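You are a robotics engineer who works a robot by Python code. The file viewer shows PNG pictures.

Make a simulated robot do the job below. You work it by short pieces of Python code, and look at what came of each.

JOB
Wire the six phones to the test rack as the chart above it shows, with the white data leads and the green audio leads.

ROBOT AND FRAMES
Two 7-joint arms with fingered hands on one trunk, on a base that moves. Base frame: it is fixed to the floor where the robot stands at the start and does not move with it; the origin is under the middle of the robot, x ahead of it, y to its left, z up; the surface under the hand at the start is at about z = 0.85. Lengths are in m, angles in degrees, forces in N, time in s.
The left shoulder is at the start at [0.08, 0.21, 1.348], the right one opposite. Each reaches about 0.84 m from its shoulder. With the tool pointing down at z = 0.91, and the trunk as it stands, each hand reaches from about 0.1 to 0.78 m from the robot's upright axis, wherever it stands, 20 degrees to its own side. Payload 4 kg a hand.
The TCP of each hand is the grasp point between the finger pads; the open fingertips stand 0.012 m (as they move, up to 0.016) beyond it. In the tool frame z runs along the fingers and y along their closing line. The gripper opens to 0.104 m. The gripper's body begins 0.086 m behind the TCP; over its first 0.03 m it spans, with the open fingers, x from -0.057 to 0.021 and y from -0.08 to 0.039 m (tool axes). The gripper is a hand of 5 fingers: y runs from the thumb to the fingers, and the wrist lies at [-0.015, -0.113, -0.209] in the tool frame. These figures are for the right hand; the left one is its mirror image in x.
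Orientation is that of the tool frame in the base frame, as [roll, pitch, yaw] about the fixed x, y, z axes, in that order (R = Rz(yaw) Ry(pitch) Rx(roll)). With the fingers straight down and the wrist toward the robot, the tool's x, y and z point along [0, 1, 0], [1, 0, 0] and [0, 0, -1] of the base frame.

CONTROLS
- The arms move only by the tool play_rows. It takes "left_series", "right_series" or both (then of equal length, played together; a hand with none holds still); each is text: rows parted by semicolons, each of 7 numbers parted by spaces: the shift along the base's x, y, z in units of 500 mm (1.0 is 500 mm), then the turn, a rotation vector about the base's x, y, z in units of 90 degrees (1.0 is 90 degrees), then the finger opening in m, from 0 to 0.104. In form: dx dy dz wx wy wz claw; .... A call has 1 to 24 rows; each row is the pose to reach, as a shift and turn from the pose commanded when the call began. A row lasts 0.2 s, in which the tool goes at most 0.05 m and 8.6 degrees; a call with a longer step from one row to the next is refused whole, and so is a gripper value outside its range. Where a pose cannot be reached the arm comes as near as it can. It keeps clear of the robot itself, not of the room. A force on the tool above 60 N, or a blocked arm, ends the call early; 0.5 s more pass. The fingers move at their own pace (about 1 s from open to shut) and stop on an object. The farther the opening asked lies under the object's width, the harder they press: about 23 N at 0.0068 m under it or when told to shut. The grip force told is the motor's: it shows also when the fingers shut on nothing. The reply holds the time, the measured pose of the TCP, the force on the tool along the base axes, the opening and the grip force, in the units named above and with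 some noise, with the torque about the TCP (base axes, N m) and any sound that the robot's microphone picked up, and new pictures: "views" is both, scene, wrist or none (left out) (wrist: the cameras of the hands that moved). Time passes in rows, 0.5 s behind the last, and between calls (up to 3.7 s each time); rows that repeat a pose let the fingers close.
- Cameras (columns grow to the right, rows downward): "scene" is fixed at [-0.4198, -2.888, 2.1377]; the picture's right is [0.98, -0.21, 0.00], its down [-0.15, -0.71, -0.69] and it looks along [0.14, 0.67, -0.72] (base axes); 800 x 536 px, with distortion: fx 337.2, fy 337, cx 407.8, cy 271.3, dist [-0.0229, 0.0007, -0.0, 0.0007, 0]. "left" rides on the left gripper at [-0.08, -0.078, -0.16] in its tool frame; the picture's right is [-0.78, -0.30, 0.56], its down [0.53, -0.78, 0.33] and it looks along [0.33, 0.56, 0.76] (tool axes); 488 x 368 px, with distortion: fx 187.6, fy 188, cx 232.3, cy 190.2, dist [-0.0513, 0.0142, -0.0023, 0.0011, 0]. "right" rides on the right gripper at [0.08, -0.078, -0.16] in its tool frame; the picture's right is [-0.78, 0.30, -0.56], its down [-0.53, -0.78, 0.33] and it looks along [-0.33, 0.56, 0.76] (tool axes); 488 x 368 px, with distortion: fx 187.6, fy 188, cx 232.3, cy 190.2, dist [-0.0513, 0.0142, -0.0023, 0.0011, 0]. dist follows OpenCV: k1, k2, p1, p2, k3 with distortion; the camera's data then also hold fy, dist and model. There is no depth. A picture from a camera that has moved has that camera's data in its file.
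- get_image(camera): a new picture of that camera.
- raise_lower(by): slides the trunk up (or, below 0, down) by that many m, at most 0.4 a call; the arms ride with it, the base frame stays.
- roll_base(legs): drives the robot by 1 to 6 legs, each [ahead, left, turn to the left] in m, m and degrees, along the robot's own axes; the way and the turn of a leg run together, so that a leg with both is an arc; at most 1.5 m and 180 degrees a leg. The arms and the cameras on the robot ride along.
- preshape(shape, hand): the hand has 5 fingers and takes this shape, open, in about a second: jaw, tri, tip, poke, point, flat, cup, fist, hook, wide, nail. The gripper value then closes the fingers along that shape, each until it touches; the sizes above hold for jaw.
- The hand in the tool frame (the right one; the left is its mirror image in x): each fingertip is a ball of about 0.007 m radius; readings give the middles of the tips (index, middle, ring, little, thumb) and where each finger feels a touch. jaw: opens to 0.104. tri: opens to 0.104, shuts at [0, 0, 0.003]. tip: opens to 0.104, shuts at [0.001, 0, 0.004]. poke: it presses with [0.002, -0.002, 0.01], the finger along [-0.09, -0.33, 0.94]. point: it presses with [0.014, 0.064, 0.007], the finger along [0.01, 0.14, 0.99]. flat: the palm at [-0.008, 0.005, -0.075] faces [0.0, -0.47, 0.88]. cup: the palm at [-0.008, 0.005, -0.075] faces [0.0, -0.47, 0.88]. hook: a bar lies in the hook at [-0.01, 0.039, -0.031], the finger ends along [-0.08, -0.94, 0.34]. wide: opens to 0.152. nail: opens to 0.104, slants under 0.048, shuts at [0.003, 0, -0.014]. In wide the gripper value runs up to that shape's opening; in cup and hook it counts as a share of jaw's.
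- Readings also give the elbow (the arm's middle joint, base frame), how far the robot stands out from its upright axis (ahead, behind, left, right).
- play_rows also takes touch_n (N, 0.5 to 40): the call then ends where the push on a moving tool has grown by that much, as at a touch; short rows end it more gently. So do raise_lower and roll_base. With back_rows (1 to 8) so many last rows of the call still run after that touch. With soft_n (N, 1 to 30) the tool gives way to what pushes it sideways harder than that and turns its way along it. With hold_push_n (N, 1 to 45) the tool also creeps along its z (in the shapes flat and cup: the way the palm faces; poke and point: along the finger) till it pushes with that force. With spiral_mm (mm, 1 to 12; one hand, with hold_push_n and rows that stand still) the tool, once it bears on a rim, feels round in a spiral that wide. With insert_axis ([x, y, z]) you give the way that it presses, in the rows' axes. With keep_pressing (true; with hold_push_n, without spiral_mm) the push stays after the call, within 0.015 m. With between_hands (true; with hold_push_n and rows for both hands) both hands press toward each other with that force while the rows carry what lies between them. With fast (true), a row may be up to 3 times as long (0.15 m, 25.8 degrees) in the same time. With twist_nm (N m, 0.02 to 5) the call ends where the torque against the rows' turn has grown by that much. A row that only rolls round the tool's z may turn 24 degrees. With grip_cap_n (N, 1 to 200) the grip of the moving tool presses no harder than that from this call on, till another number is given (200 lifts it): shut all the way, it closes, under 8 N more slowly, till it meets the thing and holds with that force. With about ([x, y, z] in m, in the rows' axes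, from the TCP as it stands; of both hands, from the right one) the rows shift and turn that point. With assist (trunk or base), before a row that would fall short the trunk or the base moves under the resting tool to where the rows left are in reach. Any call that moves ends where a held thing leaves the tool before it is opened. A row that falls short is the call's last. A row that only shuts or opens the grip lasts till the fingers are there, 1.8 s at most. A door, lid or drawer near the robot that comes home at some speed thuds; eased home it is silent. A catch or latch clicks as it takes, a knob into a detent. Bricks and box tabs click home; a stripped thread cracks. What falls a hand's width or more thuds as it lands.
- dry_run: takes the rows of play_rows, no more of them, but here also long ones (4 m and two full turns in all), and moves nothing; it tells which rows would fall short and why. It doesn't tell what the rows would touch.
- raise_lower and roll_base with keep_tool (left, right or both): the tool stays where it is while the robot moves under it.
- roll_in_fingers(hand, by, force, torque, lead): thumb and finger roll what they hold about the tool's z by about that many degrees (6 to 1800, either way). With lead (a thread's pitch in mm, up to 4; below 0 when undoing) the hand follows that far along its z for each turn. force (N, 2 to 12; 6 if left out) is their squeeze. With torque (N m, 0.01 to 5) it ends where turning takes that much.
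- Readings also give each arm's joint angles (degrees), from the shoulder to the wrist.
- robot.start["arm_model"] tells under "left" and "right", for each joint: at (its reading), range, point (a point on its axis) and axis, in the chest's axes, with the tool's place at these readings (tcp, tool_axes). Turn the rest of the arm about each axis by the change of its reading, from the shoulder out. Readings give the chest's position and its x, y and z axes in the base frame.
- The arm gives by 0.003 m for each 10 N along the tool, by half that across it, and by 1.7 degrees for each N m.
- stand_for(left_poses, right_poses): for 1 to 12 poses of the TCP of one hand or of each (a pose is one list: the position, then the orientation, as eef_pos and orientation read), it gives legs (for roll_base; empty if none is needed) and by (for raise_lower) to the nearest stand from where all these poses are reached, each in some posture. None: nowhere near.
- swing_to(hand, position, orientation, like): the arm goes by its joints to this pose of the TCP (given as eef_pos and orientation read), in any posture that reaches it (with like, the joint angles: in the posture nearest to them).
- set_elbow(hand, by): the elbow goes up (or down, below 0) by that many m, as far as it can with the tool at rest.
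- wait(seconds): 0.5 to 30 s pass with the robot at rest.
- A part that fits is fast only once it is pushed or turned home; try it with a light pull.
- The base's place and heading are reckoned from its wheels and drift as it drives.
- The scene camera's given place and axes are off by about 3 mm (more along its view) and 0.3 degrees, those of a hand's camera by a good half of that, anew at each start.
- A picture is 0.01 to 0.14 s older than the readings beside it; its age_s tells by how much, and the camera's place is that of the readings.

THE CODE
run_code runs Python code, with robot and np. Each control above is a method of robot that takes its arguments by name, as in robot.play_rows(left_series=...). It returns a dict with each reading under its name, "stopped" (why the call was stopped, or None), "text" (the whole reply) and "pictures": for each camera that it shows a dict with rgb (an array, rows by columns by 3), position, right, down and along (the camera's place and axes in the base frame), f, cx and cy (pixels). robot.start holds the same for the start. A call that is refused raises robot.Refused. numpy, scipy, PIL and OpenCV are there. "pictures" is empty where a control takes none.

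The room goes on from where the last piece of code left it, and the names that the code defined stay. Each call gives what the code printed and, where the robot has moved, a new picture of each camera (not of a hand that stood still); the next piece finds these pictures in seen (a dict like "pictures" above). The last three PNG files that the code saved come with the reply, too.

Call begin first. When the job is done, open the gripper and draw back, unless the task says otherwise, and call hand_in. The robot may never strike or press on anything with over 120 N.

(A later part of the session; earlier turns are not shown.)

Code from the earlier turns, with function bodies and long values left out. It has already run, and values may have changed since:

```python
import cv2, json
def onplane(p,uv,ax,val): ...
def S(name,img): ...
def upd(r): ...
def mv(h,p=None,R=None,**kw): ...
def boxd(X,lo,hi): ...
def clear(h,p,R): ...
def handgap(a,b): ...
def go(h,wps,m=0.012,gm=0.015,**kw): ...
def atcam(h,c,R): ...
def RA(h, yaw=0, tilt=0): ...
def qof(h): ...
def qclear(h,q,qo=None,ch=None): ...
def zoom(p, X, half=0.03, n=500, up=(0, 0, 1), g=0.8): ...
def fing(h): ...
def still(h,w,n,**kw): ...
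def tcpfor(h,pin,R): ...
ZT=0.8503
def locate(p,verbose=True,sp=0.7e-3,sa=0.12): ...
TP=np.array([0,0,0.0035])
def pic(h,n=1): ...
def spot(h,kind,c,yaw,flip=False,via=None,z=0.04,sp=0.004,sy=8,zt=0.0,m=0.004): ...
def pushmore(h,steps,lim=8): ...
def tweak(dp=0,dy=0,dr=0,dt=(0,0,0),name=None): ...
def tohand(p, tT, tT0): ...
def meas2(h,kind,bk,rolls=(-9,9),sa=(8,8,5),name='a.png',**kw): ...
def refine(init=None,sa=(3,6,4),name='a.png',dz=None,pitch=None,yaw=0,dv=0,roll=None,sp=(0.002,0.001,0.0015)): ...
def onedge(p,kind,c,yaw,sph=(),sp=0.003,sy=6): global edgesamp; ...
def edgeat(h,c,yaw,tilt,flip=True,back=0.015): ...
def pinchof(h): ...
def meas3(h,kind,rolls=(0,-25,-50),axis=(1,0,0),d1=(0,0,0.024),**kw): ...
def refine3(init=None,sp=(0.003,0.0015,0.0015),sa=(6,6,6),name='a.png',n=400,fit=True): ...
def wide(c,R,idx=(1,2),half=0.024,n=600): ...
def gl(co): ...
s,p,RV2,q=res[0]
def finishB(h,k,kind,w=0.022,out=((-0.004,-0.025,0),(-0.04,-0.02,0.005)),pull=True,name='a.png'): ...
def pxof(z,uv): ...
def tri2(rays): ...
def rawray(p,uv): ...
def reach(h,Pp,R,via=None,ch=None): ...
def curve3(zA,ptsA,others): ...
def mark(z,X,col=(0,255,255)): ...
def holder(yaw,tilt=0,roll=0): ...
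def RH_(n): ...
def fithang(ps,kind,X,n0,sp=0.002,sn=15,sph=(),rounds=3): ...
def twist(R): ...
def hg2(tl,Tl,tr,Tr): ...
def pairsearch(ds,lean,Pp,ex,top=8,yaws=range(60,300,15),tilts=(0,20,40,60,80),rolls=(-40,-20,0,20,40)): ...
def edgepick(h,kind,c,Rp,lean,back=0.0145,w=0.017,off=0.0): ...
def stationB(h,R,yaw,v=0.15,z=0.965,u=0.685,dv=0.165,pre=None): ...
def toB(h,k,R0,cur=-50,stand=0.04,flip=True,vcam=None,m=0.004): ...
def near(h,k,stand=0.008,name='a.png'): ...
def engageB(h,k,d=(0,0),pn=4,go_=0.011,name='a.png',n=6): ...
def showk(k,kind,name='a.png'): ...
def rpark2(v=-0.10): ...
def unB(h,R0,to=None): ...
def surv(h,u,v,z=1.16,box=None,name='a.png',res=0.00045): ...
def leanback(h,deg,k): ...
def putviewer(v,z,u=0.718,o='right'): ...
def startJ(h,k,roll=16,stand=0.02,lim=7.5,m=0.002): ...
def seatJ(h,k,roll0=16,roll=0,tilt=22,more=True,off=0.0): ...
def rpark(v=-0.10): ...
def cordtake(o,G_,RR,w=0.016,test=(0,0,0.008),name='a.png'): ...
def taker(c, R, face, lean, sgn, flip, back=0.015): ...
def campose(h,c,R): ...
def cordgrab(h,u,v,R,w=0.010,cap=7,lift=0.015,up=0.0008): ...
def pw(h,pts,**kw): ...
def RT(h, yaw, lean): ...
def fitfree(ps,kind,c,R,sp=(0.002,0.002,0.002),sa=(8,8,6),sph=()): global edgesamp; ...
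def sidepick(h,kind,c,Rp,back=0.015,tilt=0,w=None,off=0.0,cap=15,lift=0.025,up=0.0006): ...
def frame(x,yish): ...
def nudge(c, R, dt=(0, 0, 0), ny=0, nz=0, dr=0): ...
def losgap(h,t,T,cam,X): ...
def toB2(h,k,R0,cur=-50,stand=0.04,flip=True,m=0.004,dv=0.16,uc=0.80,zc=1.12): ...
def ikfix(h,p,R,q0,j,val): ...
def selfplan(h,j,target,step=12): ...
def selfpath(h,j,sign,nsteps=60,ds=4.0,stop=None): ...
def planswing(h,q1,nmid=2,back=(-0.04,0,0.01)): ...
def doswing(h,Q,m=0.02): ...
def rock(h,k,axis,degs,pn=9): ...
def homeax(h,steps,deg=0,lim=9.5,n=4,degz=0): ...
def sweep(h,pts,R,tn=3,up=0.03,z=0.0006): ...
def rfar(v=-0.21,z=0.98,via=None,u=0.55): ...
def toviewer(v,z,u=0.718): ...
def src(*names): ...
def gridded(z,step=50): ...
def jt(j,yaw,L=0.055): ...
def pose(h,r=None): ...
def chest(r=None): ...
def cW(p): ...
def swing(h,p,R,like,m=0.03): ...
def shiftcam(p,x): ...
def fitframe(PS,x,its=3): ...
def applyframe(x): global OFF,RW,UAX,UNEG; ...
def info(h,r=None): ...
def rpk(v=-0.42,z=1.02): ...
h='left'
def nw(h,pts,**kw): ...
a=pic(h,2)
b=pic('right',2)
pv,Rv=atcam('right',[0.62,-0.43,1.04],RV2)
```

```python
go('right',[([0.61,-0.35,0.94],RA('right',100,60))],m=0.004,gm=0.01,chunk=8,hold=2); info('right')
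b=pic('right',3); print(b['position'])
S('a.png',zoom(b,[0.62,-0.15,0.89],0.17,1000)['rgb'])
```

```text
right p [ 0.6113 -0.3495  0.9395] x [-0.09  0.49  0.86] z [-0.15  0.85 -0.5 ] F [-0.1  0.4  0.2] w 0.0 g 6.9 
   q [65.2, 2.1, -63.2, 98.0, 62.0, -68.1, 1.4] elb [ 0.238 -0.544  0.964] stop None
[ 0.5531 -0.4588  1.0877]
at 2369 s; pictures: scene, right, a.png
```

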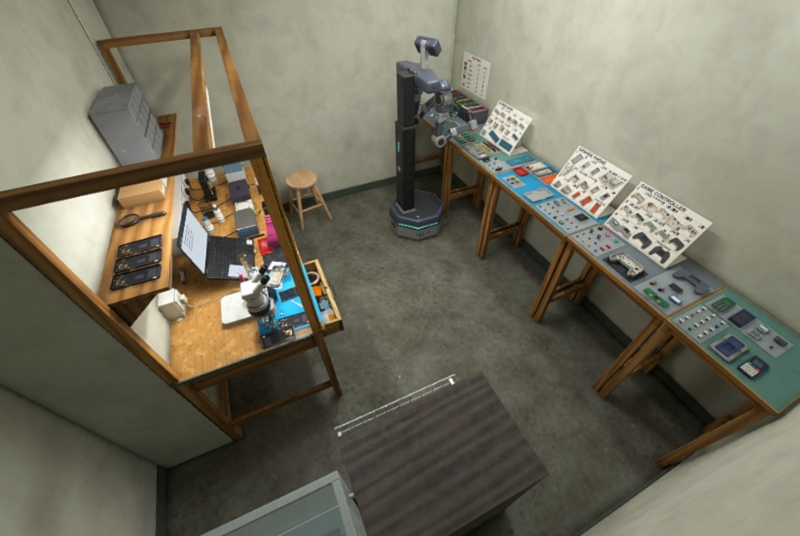

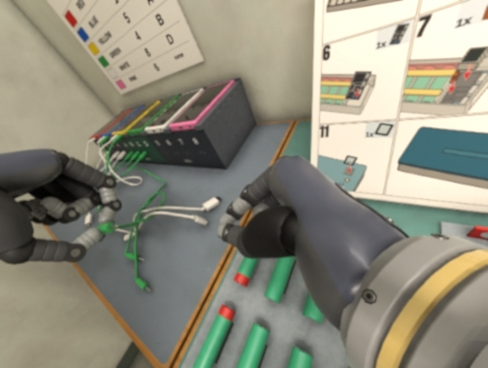

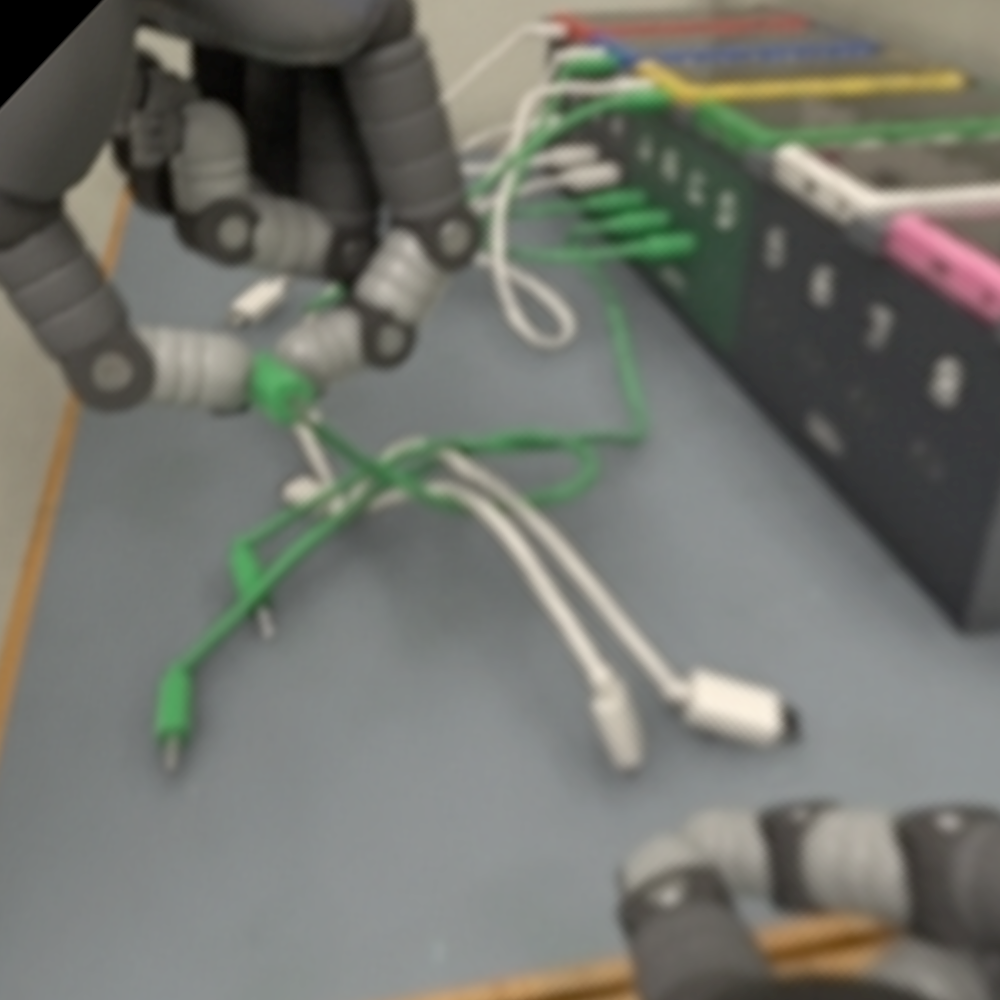

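```python
nw(h,[([0.54,-0.23,1.02],RA(h,-70,22)),([0.535,-0.21,1.07],RA(h,-65,35))],dl=0.01,da=3,hold=3,chunk=12); fing(h); info(h)
b=pic('right',3)
S('a.png',zoom(b,[0.60,-0.15,0.92],0.19,1000)['rgb'])
```

```text
Traceback (most recent call last):
  File "code351", line 1, in <module>
    nw(h,[([0.54,-0.23,1.02],RA(h,-70,22)),([0.535,-0.21,1.07],RA(h,-65,35))],dl=0.01,da=3,hold=3,chunk=12); fing(h); info(h)
    ~~^^^^^^^^^^^^^^^^^^^^^^^^^^^^^^^^^^^^^^^^^^^^^^^^^^^^^^^^^^^^^^^^^^^^^^^^^^^^^^^^^^^^^^^^^^^^^^^^^^^^^
  File "code347", line 2, in nw
    def nw(h,pts,**kw): return go(h,[(tcpfor(h,p_,R_),R_) for p_,R_ in pts],**kw)
                               ~~^^^^^^^^^^^^^^^^^^^^^^^^^^^^^^^^^^^^^^^^^^^^^^^^
  File "code10", line 36, in go
    if 'every row is in reach' not in t: raise Abort(t)
                                         ^^^^^^^^^^^^^^
Abort: left hand would fall short: row 2 (row 2: the arm would meet the robot's body; short by 0.016 m and 4.0 degrees; the last pose is in reach with the trunk moved by 0.05 m; with assist the robot looks for a place from which the rows are in reach)
left fingertips at the last pose, as now bent (base frame): [[0.578, -0.09, 1.069], [0.549, -0.066, 1.1], [0.537, -0.054, 1.095], [0.528, -0.045, 1.092], [0.562, -0.1, 1.069]]
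at 2369 s; pictures: scene
```

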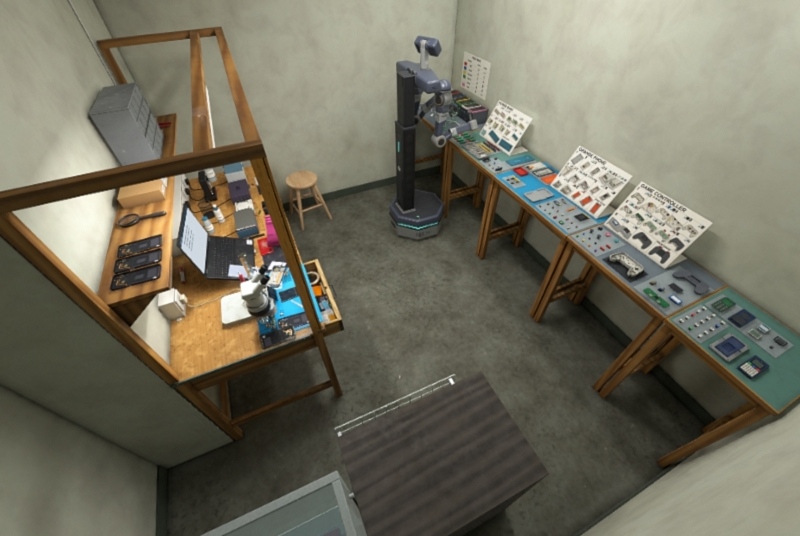

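```python
nw(h,[([0.555,-0.235,1.0],RA(h,-65,28))],dl=0.01,da=3,hold=1,chunk=12)
r=upd(robot.raise_lower(by=0.07,keep_tool='right')); print(r['stopped']); fing(h); info(h); info('right')
b=pic('right',3)
S('a.png',zoom(b,[0.60,-0.15,0.92],0.19,1000)['rgb'])
```

```text
None
  w 0.0032 g 7.5 idx [ -4.    6.6 -13.2] th [ -3.4 -11.6 -14.8] touch [[-0.0013, 0.002, -0.0106], None, None, None, [-0.0032, -0.0072, -0.012]]
left p [ 0.5605 -0.2371  1.0563] x [-0.37  0.8  -0.47] z [ 0.2  -0.43 -0.88] F [-0.1 -0.1  0.2] w 0.0032 g 7.5 
   q [-53.6, -10.1, 26.8, 134.6, -11.2, -83.0, 61.2] elb [ 0.209 -0.064  1.045] stop None
right p [ 0.6104 -0.35    0.9397] x [-0.09  0.5   0.86] z [-0.15  0.85 -0.5 ] F [0.6 0.2 0.5] w 0.0 g 7.5 
   q [72.5, -1.5, -67.3, 86.0, 64.7, -64.8, -13.4] elb [ 0.231 -0.528  1.038] stop None
at 2373 s; pictures: scene, left, a.png
```

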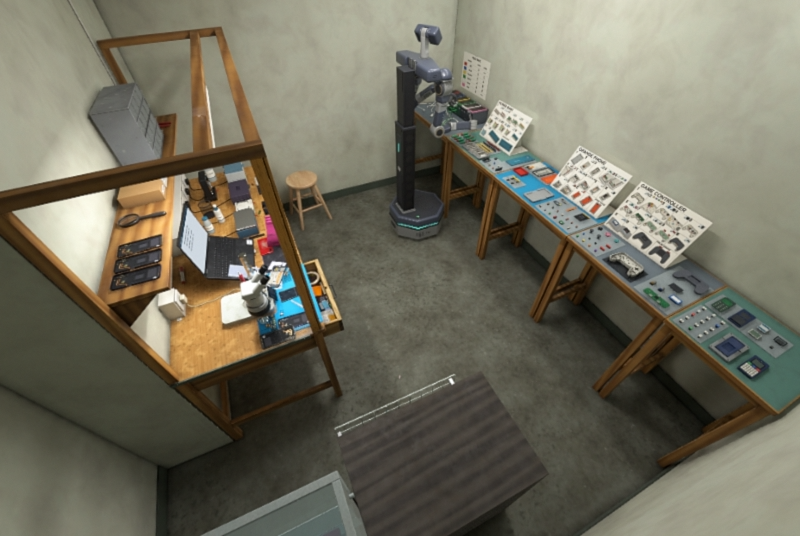

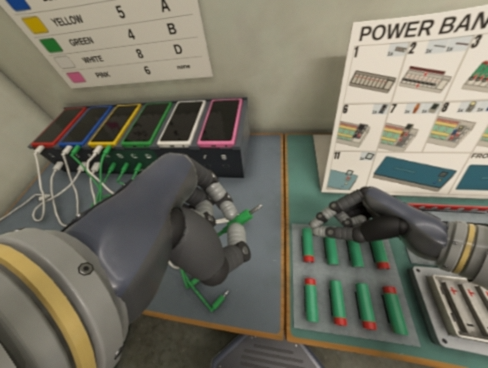

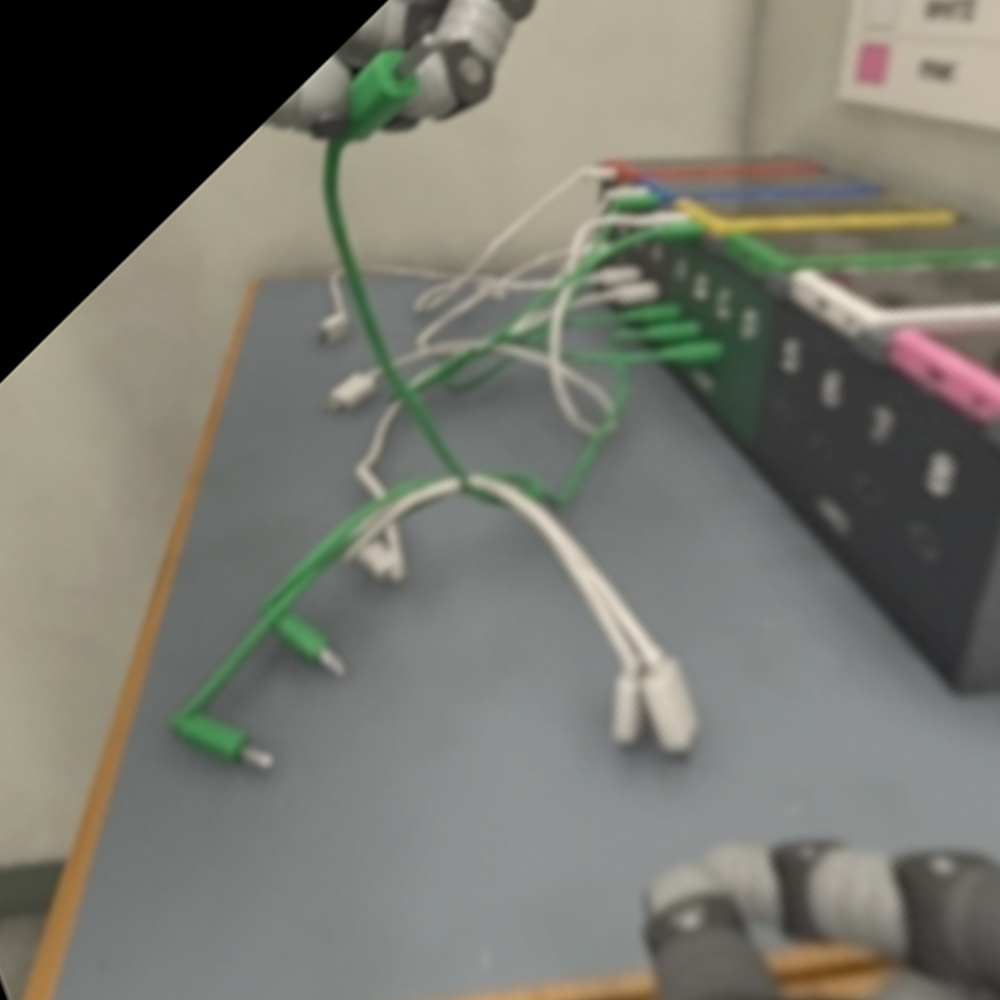

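```python
b1=locate(b)
go('right',[([0.53,-0.33,0.92],RA('right',70,55))],m=0.004,gm=0.01,chunk=8,hold=3); info('right')
b2=locate(pic('right',3)); print(b2['position'])
X0=np.array([0.60,-0.18,0.89])
z1=zoom(b1,X0,0.11,800); z2=zoom(b2,X0,0.11,800)
S('a.png',np.hstack([gridded(z1),gridded(z2)]))
```

```text
locate right 3 0 shift [0.01 0.31 0.01] rot [ 0.02 -0.03  0.04] med 0.65
right p [ 0.5304 -0.3284  0.9197] x [0.19 0.54 0.82] z [ 0.28  0.77 -0.57] F [-0.3 -0.6  0.3] w 0.0 g 6.7 
   q [24.7, -37.5, -25.3, 104.7, 51.2, -25.6, -11.0] elb [ 0.071 -0.457  1.109] stop None
locate right 10 0 shift [-0.01 -0.79 -0.3 ] rot [ 0.09  0.05 -0.08] med 0.49
[ 0.4298 -0.383   1.075 ]
at 2376 s; pictures: scene, right, a.png
```

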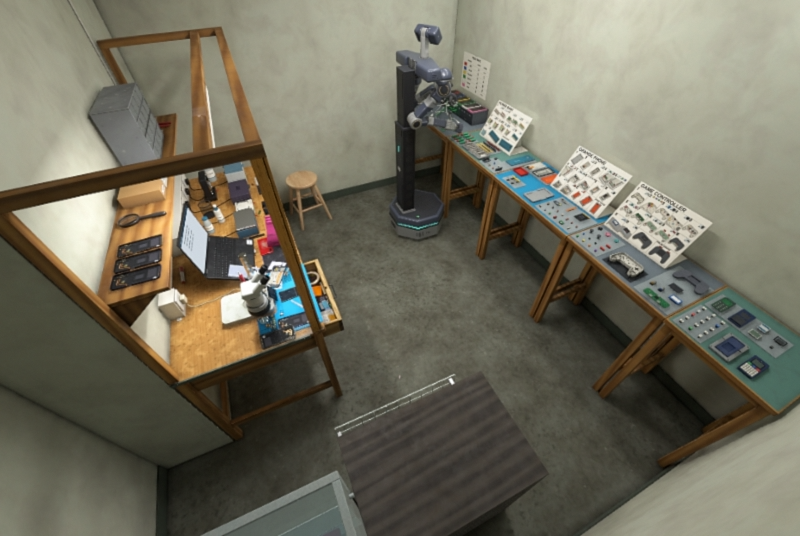

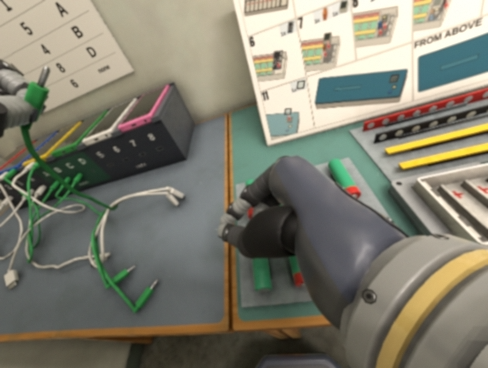

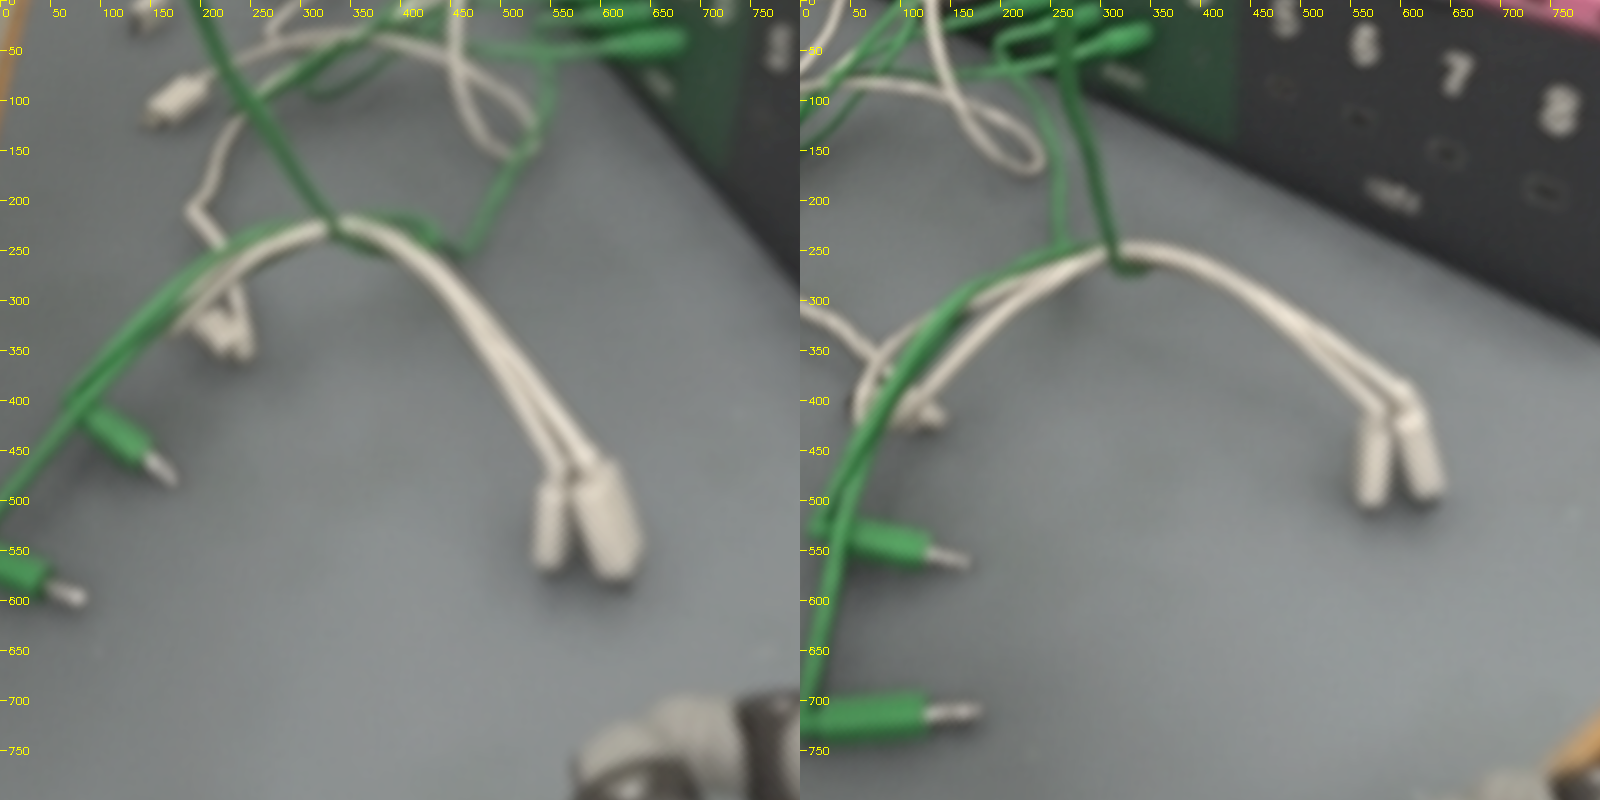

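```python
def T2(u1,u2,nm=''):
    X,e=tri2([pxof(z1,u1),pxof(z2,u2)]); print(nm,(X*1000).round(1),'h',round((X[2]-ZT)*1000,1),e); return X
Xc=T2((338,226),(312,251),'cross'); T2((560,468),(582,412),'C joint'); T2((590,458),(607,388),'A joint'); T2((549,568),(572,503),'C end'); T2((617,575),(630,497),'A end')
T2((174,482),(168,564),'G3 tip'); T2((85,599),(180,710),'G4 tip')
C_=curve3(z2,[(350,250),(400,262),(450,288),(500,322),(550,368)],[(z1,[(345,222),(390,236),(430,268),(470,315),(510,365),(545,420),(572,460)])]); print(np.c_[(C_[:,:3]*1000).round(1),C_[:,3].round(1)])
```

```text
cross [ 586.5 -160.6  933.6] h 83.3 [0.9, 0.9]
C joint [ 635.9 -214.7  888.4] h 38.1 [0.1, 0.1]
A joint [ 642.8 -217.   893.5] h 43.2 [0.9, 0.9]
C end [ 635.1 -215.6  855.9] h 5.6 [1.0, 1.0]
A end [ 651.9 -222.7  855.4] h 5.1 [0.4, 0.4]
G3 tip [ 535.1 -157.6  852. ] h 1.7 [0.2, 0.2]
G4 tip [ 510.6 -204.3  852.4] h 2.1 [0.1, 0.1]
[[ 604.4 -153.4  924.     0. ]
 [ 609.2 -169.   925.1    0.2]
 [ 615.4 -182.3  920.6    0.2]
 [ 623.6 -193.5  912.1    0.2]
 [ 632.5 -204.7  899.2    0.2]]
at 2376 s; pictures: none, as the robot has not moved
```

```python
S('a.png',np.hstack([gridded(dict(rgb=cv2.resize(p['rgb'],None,fx=2,fy=2,interpolation=cv2.INTER_CUBIC)),100) for p in (b1,b2)]))
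print(onplane(b2,np.array([[268,143.]]),2,ZT+0.002),onplane(b2,np.array([[400,122.]]),2,ZT+0.002),onplane(b1,np.array([[310,189.]]),2,ZT+0.002))
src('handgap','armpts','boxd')
```

```text
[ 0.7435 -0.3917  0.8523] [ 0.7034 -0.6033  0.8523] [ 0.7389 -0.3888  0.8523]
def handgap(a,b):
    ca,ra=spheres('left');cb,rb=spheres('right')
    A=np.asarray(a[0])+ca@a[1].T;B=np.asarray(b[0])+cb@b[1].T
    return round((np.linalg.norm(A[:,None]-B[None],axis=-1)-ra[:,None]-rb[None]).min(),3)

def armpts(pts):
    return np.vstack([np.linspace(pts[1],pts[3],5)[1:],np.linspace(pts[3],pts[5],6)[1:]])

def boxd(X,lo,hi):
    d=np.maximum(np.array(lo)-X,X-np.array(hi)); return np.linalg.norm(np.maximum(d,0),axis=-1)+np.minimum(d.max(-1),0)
at 2376 s; pictures: a.png
```

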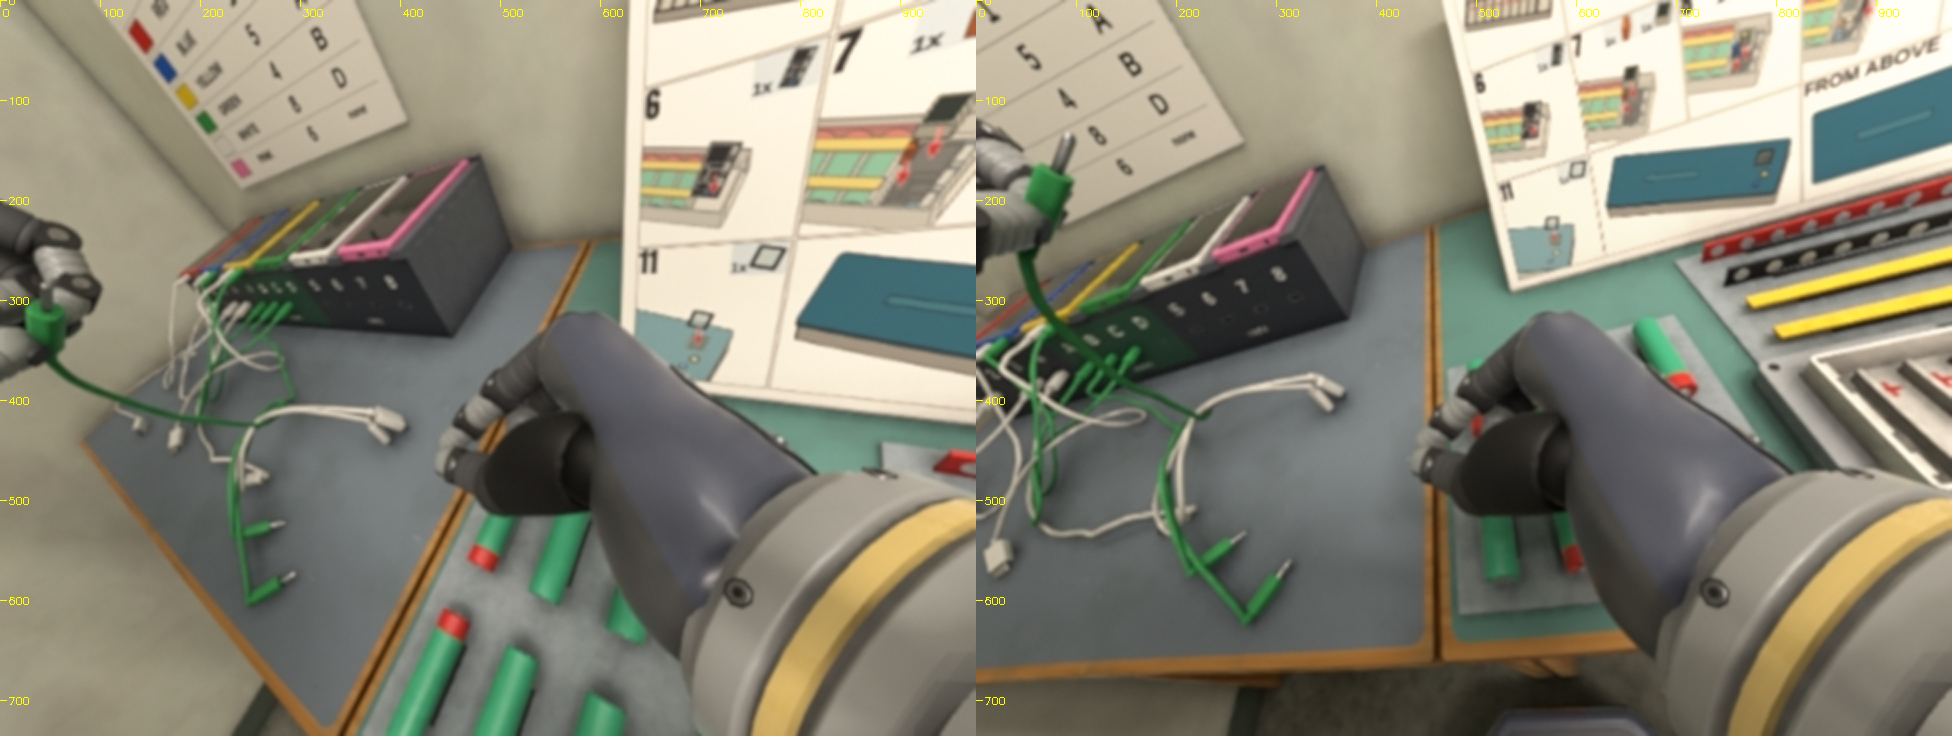

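```python
SP=[]
for nm,u1,u2 in (('6',(652,104),(1481-976,83)),('11',(648,263),(1506-976,191)),('7',(848,55),(1577-976,46)),('sq',(768,257),(1578-976,170)),('sq2',(699,320),(1553-976,224))):
    X,e=tri2([rawray(b1,np.array(u1)/2),rawray(b2,np.array(u2)/2)]); print(nm,X.round(3),e); SP.append(X)
SP+= [onplane(b2,np.array([[268,145.]]),2,ZT+0.002).ravel(),onplane(b2,np.array([[400,118.]]),2,ZT+0.002).ravel()]
SP=np.array(SP); print(SP[-2:]); cs=SP.mean(0); nn=np.linalg.svd(SP-cs)[2][2]; nn*=-np.sign(nn[0]); print(nn,(SP-cs)@nn)
# left edge of the sign
for p_,uv in ((b1,(314,0)),(b1,(310,150)),(b2,(234,0)),(b2,(268,145))):
    o_,d_=rawray(p_,uv); print((o_+d_*((cs-o_)@nn)/(d_@nn)).round(3))
```

```text
6 [ 0.817 -0.404  1.006] [0.5, 0.5]
11 [ 0.774 -0.405  0.93 ] [0.5, 0.5]
7 [ 0.821 -0.485  1.004] [1.0, 1.0]
sq [ 0.778 -0.468  0.927] [0.2, 0.2]
sq2 [ 0.757 -0.438  0.897] [0.9, 0.9]
[[ 0.7372 -0.3907  0.8523]
 [ 0.7135 -0.609   0.8523]]
[-0.8603  0.066   0.5056] [ 0.0058  0.0039 -0.0048 -0.0053 -0.0003 -0.0026  0.0033]
[ 0.851 -0.388  1.051]
[ 0.766 -0.388  0.906]
[ 0.857 -0.391  1.061]
[ 0.735 -0.391  0.854]
at 2376 s; pictures: none, as the robot has not moved
```

```python
SGN=(cs.copy(),nn.copy())
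def envd(X):
    sg=np.maximum((X-SGN[0])@SGN[1]-0.010,X[...,1]+0.378)
    tb=np.minimum(boxd(X,[0.44,-3,0.7],[1,0.47,ZT]),boxd(X,[0.46,-3,0.7],[0.75,-0.335,0.882]))
    return np.stack([tb,boxd(X,[0.766,-0.21,0.8],[0.935,0.372,0.970]),0.935-X[...,0],0.478-X[...,1],sg],-1)
G_=np.array([0.6236,-0.1935,0.912]); RR=RA('right',120,62); tR=G_-RR@TP
print(reach('right',G_,RR), clear('right',tR,RR), handgap(pose('left'),(tR,RR)))
pre=tR-RR[:,2]*0.03+[0,0,0.02]
go('right',[([0.60,-0.30,0.95],RA('right',105,60)),(pre,RR)],m=0.004,gm=0.008,chunk=8,hold=3,w=0.018); info('right'); print(qclear('right',qof('right')))
b3=locate(pic('right',2)); z3=zoom(b3,G_,0.06,700); mark(z3,C_[:,:3]); mark(z3,G_,(255,0,0)); S('a.png',gridded(z3))
```

```text
(array([  8.,  26., -47.,  55.,  94., -48., -19.]), 53, 39, array([ 0.37 , -0.569,  1.062])) (np.float64(0.034), np.int64(9), 'table') 0.077
right p [ 0.6379 -0.2194  0.9488] x [-0.23  0.41  0.88] z [-0.44  0.76 -0.47] F [-0.7  0.6  0.4] w 0.0203 g 0.0 
   q [5.7, 23.8, -31.7, 61.7, 80.9, -57.4, -12.5] elb [ 0.357 -0.557  1.058] stop None
(np.float64(0.06594030478124988), np.float64(0.10054239464440351))
locate right 1 0 shift [ 0.38 -0.31  0.05] rot [0.07 0.09 0.07] med 0.14
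at 2381 s; pictures: scene, right, a.png
```

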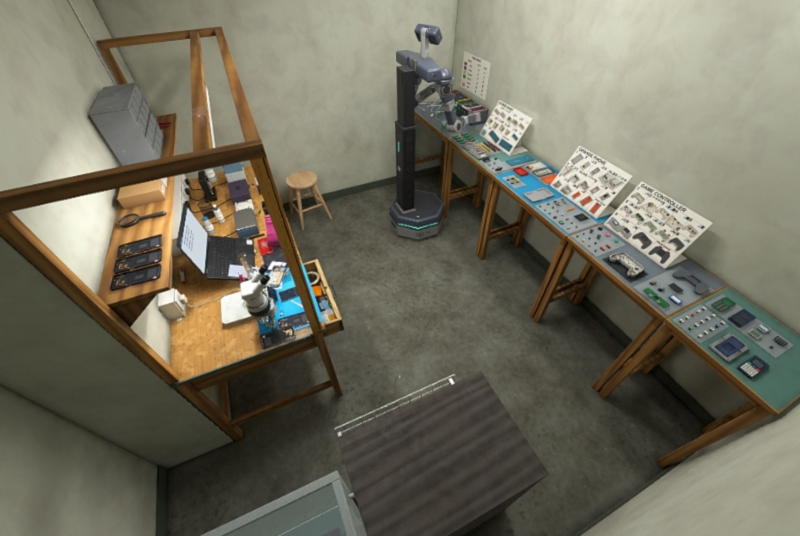

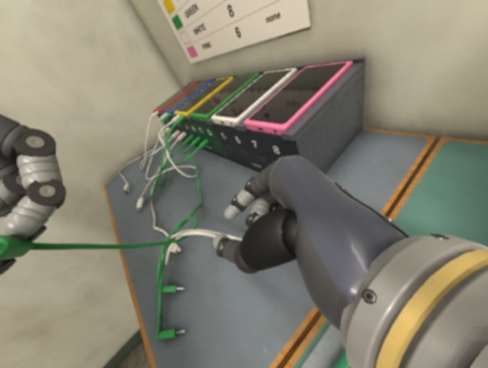

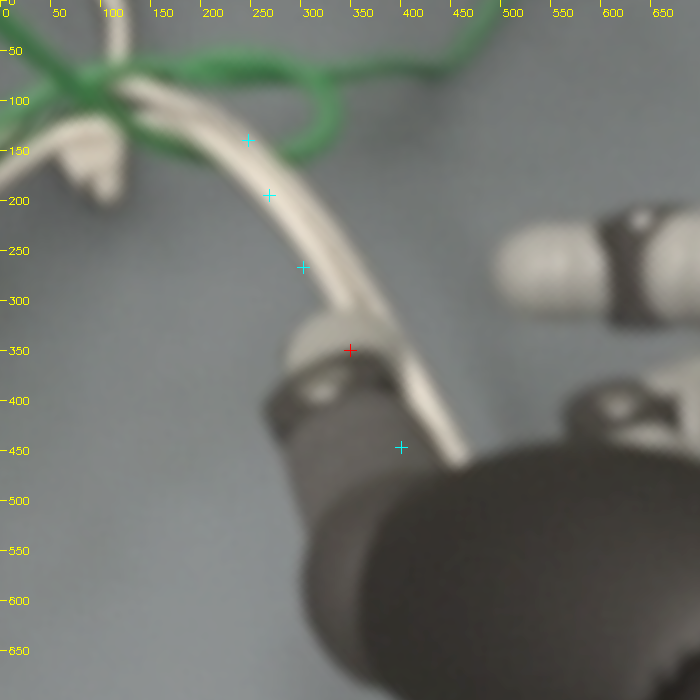

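```python
G_=np.array([0.6236,-0.1935,0.912])+RR[:,1]*0.004+[0,0.002,-0.003]; tR=G_-RR@TP; print(RR[:,1])
mv('right',tR+[0.002,-0.004,0.012],RR,dl=0.008,hold=1); mv('right',tR,RR,dl=0.004,hold=3); print(((pinchof('right')-G_)*1000).round(1)); fing('right')
b3=pic('right',2); a3=pic('left',2); zs=[zoom(b3,G_,0.045,650),zoom(a3,G_,0.08,650)]
for z in zs: mark(z,pinchof('right'),(255,0,0))
S('a.png',np.hstack([z['rgb'] for z in zs]))
```

```text
[0.866 0.5   0.   ]
[-1.2  0.4 -0.4]
  w 0.0203 g 0.0 idx [ 1.  16.3  4. ] th [  0.5 -17.5   3. ] touch None
at 2384 s; pictures: scene, right, a.png
```

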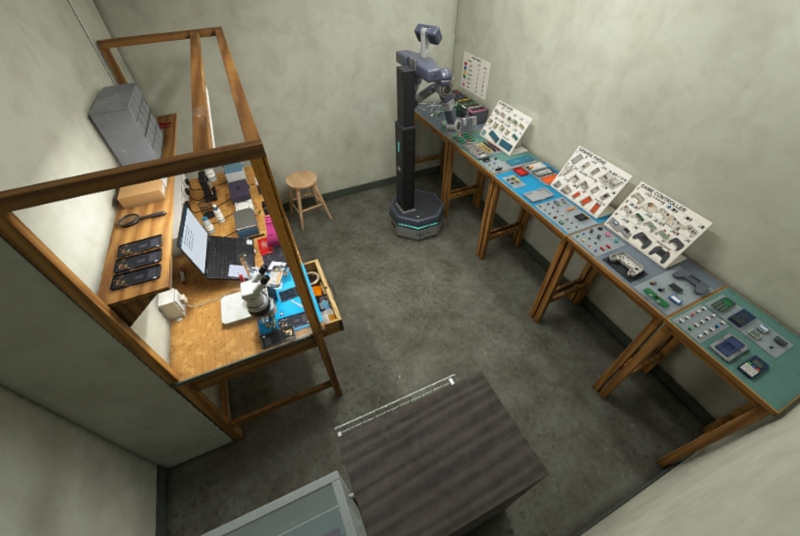

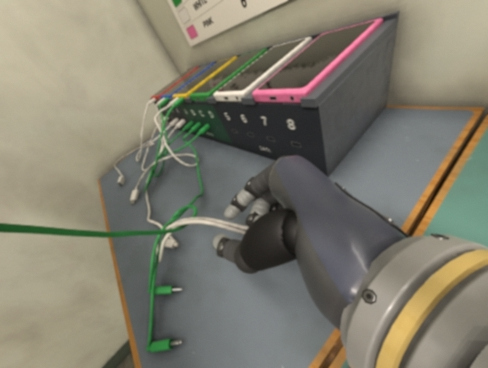

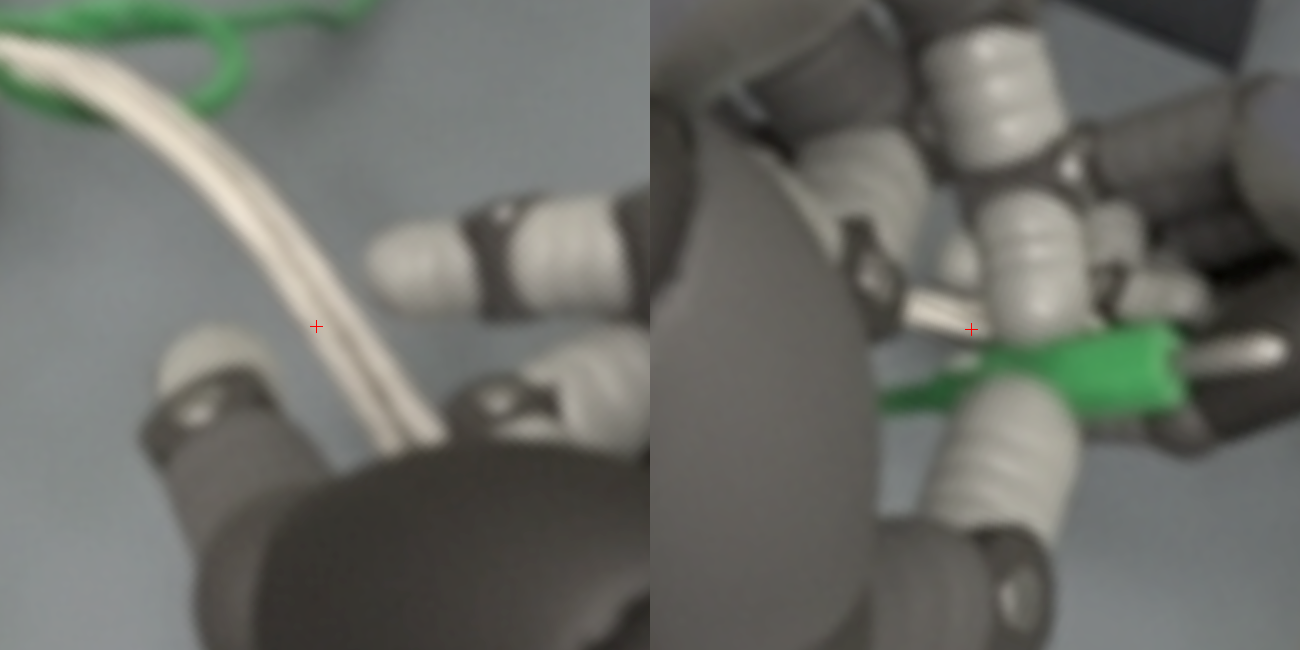

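```python
still('right',0.0,4,grip_cap_n=5); fing('right'); still('right',0.0,2,grip_cap_n=7); fing('right')
P0=pinchof('right')
go('right',[(P0+[0.02,-0.035,0.015]-RR@TP,RR),(P0+[0.035,-0.06,0.035]-RR@TP,RR)],m=0.004,gm=0.008,dl=0.008,hold=2); fing('right')
b3=pic('right',2); S('a.png',zoom(b3,[0.61,-0.18,0.9],0.13,900)['rgb'])
```

```text
w 0.0 g 4.3 idx [1.2 8.1 5.3] th [  0.4 -10.1   3.3] touch None
  w 0.0 g 7.1 idx [1.2 7.4 5. ] th [  0.4 -10.1   3.3] touch None
  w 0.0 g 7.2 idx [1.7 5.3 5.3] th [  0.4 -10.1   3.3] touch None
at 2390 s; pictures: scene, right, a.png
```

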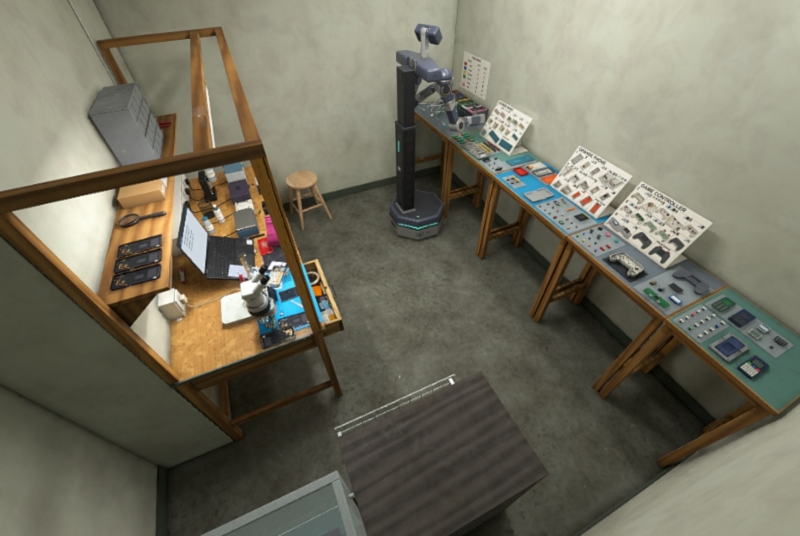

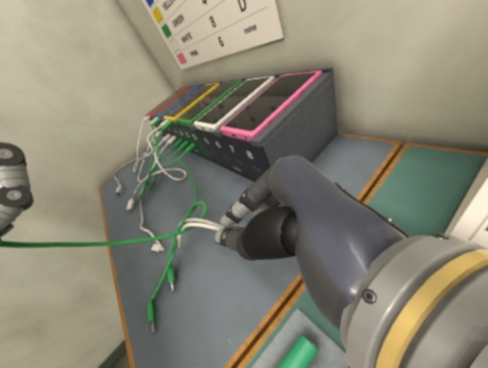

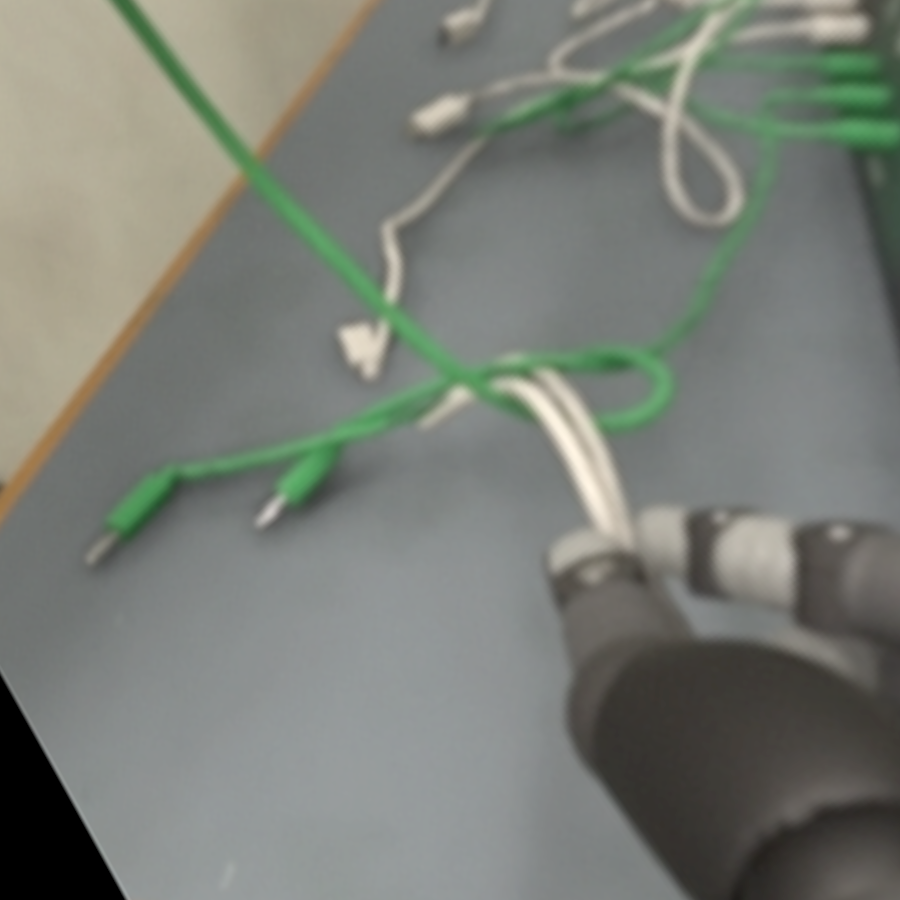

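```python
nw(h,[([0.55,-0.20,1.02],RA(h,-65,25))],dl=0.01,da=3,hold=1); fing(h)
P0=pinchof('right'); print(P0)
go('right',[(np.array([0.69,-0.29,0.99])-RR@TP,RR)],m=0.004,gm=0.008,dl=0.008,hold=2); fing('right'); info('right')
b3=pic('right',2); a3=pic(h,2); S('a.png',np.hstack([zoom(b3,[0.62,-0.2,0.92],0.14,800)['rgb'],zoom(a3,[0.66,-0.24,0.94],0.14,800)['rgb']]))
```

```text
w 0.0029 g 8.2 idx [ -4.    6.6 -13.2] th [ -2.8 -11.7 -14.4] touch [[-0.0004, 0.0027, -0.0098], None, None, None, [-0.0018, -0.0063, -0.0125]]
[ 0.6606 -0.2491  0.9445]
  w 0.0 g 6.7 idx [1.7 5.3 5.3] th [  0.4 -10.1   3.3] touch None
right p [ 0.6925 -0.2918  0.9914] x [-0.23  0.41  0.88] z [-0.44  0.76 -0.47] F [-0.6 -0.2  0.2] w 0.0 g 6.7 
   q [13.4, 32.7, -30.4, 57.8, 83.2, -68.4, -12.1] elb [ 0.395 -0.581  1.076] stop None
at 2394 s; pictures: scene, right, left, a.png
```

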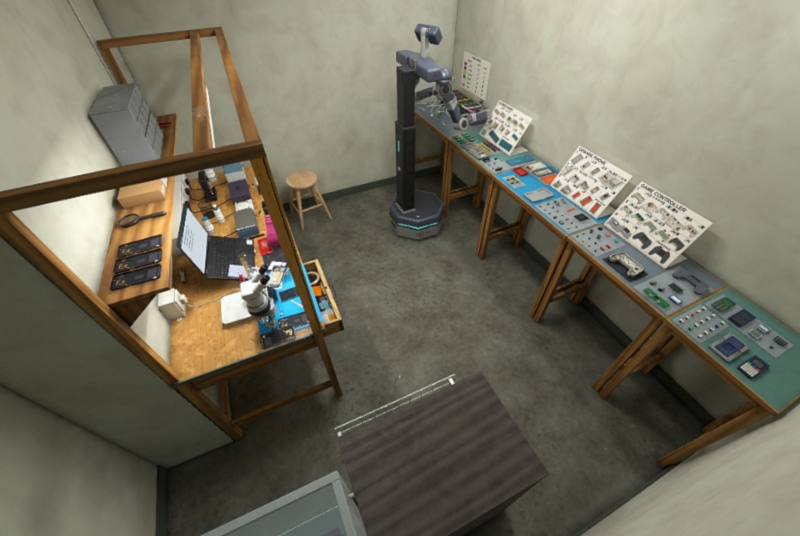

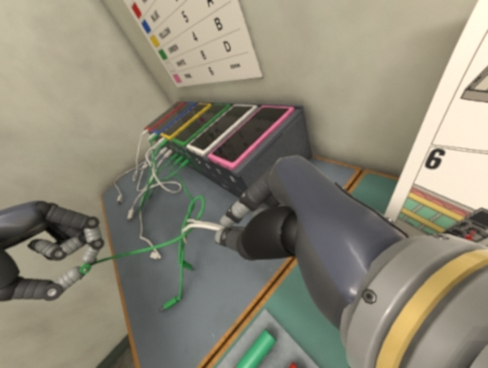

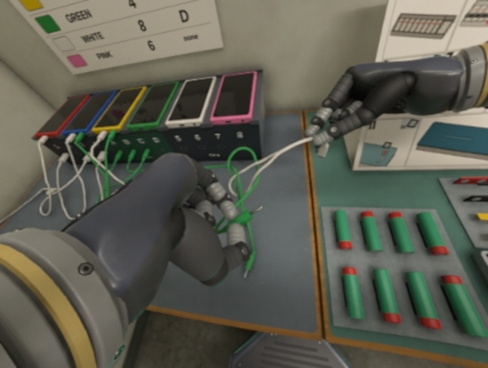

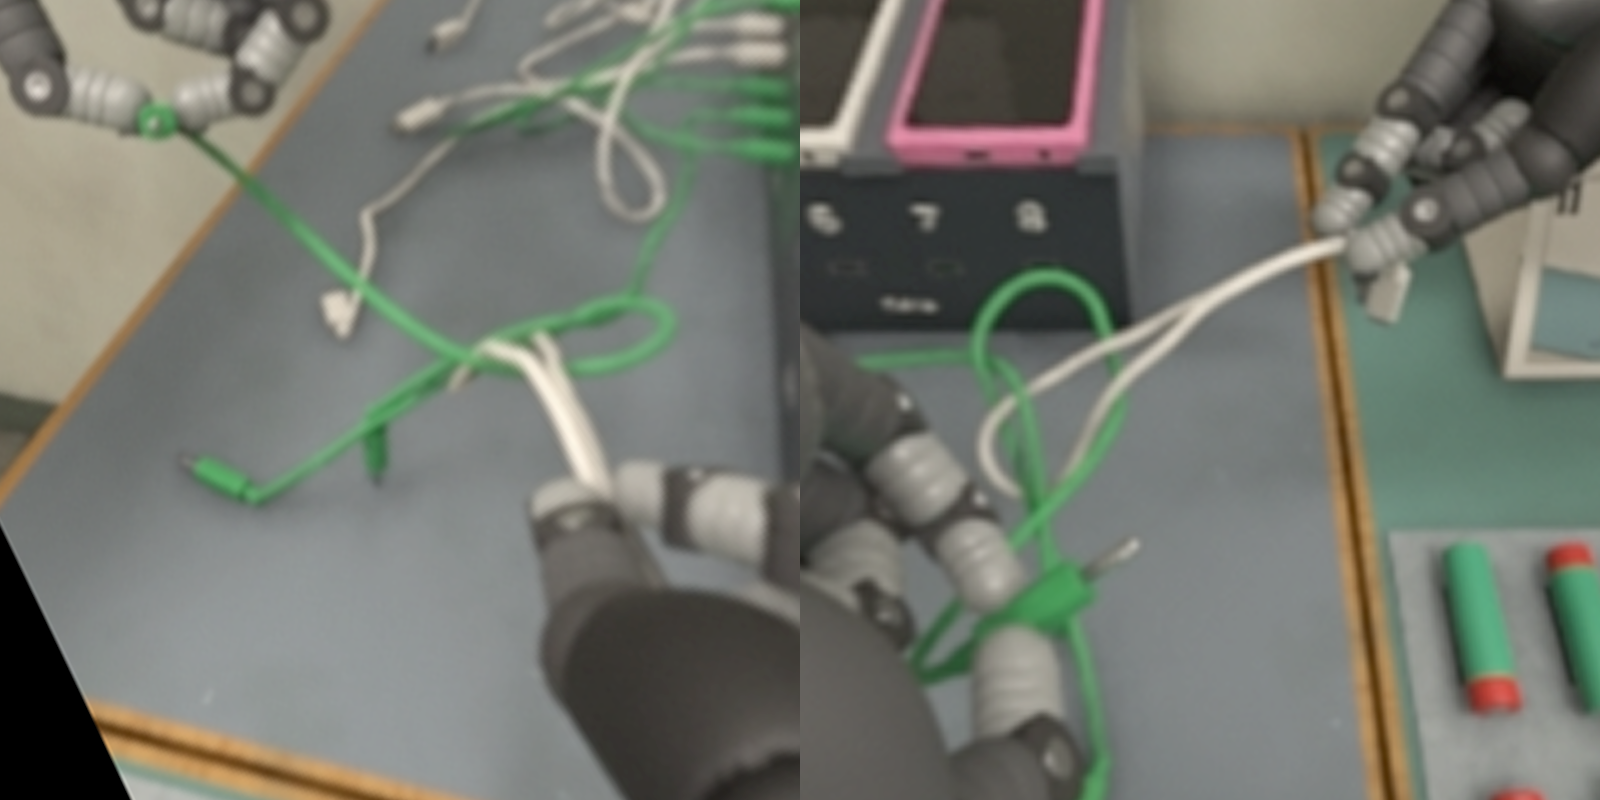

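```python
b3=pic('right',5); a3=pic(h,5)
za=zoom(a3,[0.66,-0.24,0.94],0.14,800); zb=zoom(b3,[0.62,-0.2,0.92],0.14,800)
X,e=tri2([pxof(za,(235,500)),pxof(zb,(455,385))]); print(X,e)
X2,e=tri2([pxof(za,(255,272)),pxof(zb,(672,320))]); print(X2,e)
Xm=X*0.6+X2*0.4
S('a.png',np.hstack([zoom(a3,Xm,0.06,850,g=1)['rgb'],zoom(b3,Xm,0.06,850,g=1)['rgb']]))
```

```text
[ 0.6357 -0.1807  0.9136] [0.1, 0.1]
[ 0.7028 -0.1878  0.9621] [1.4, 1.4]
at 2394 s; pictures: a.png
```

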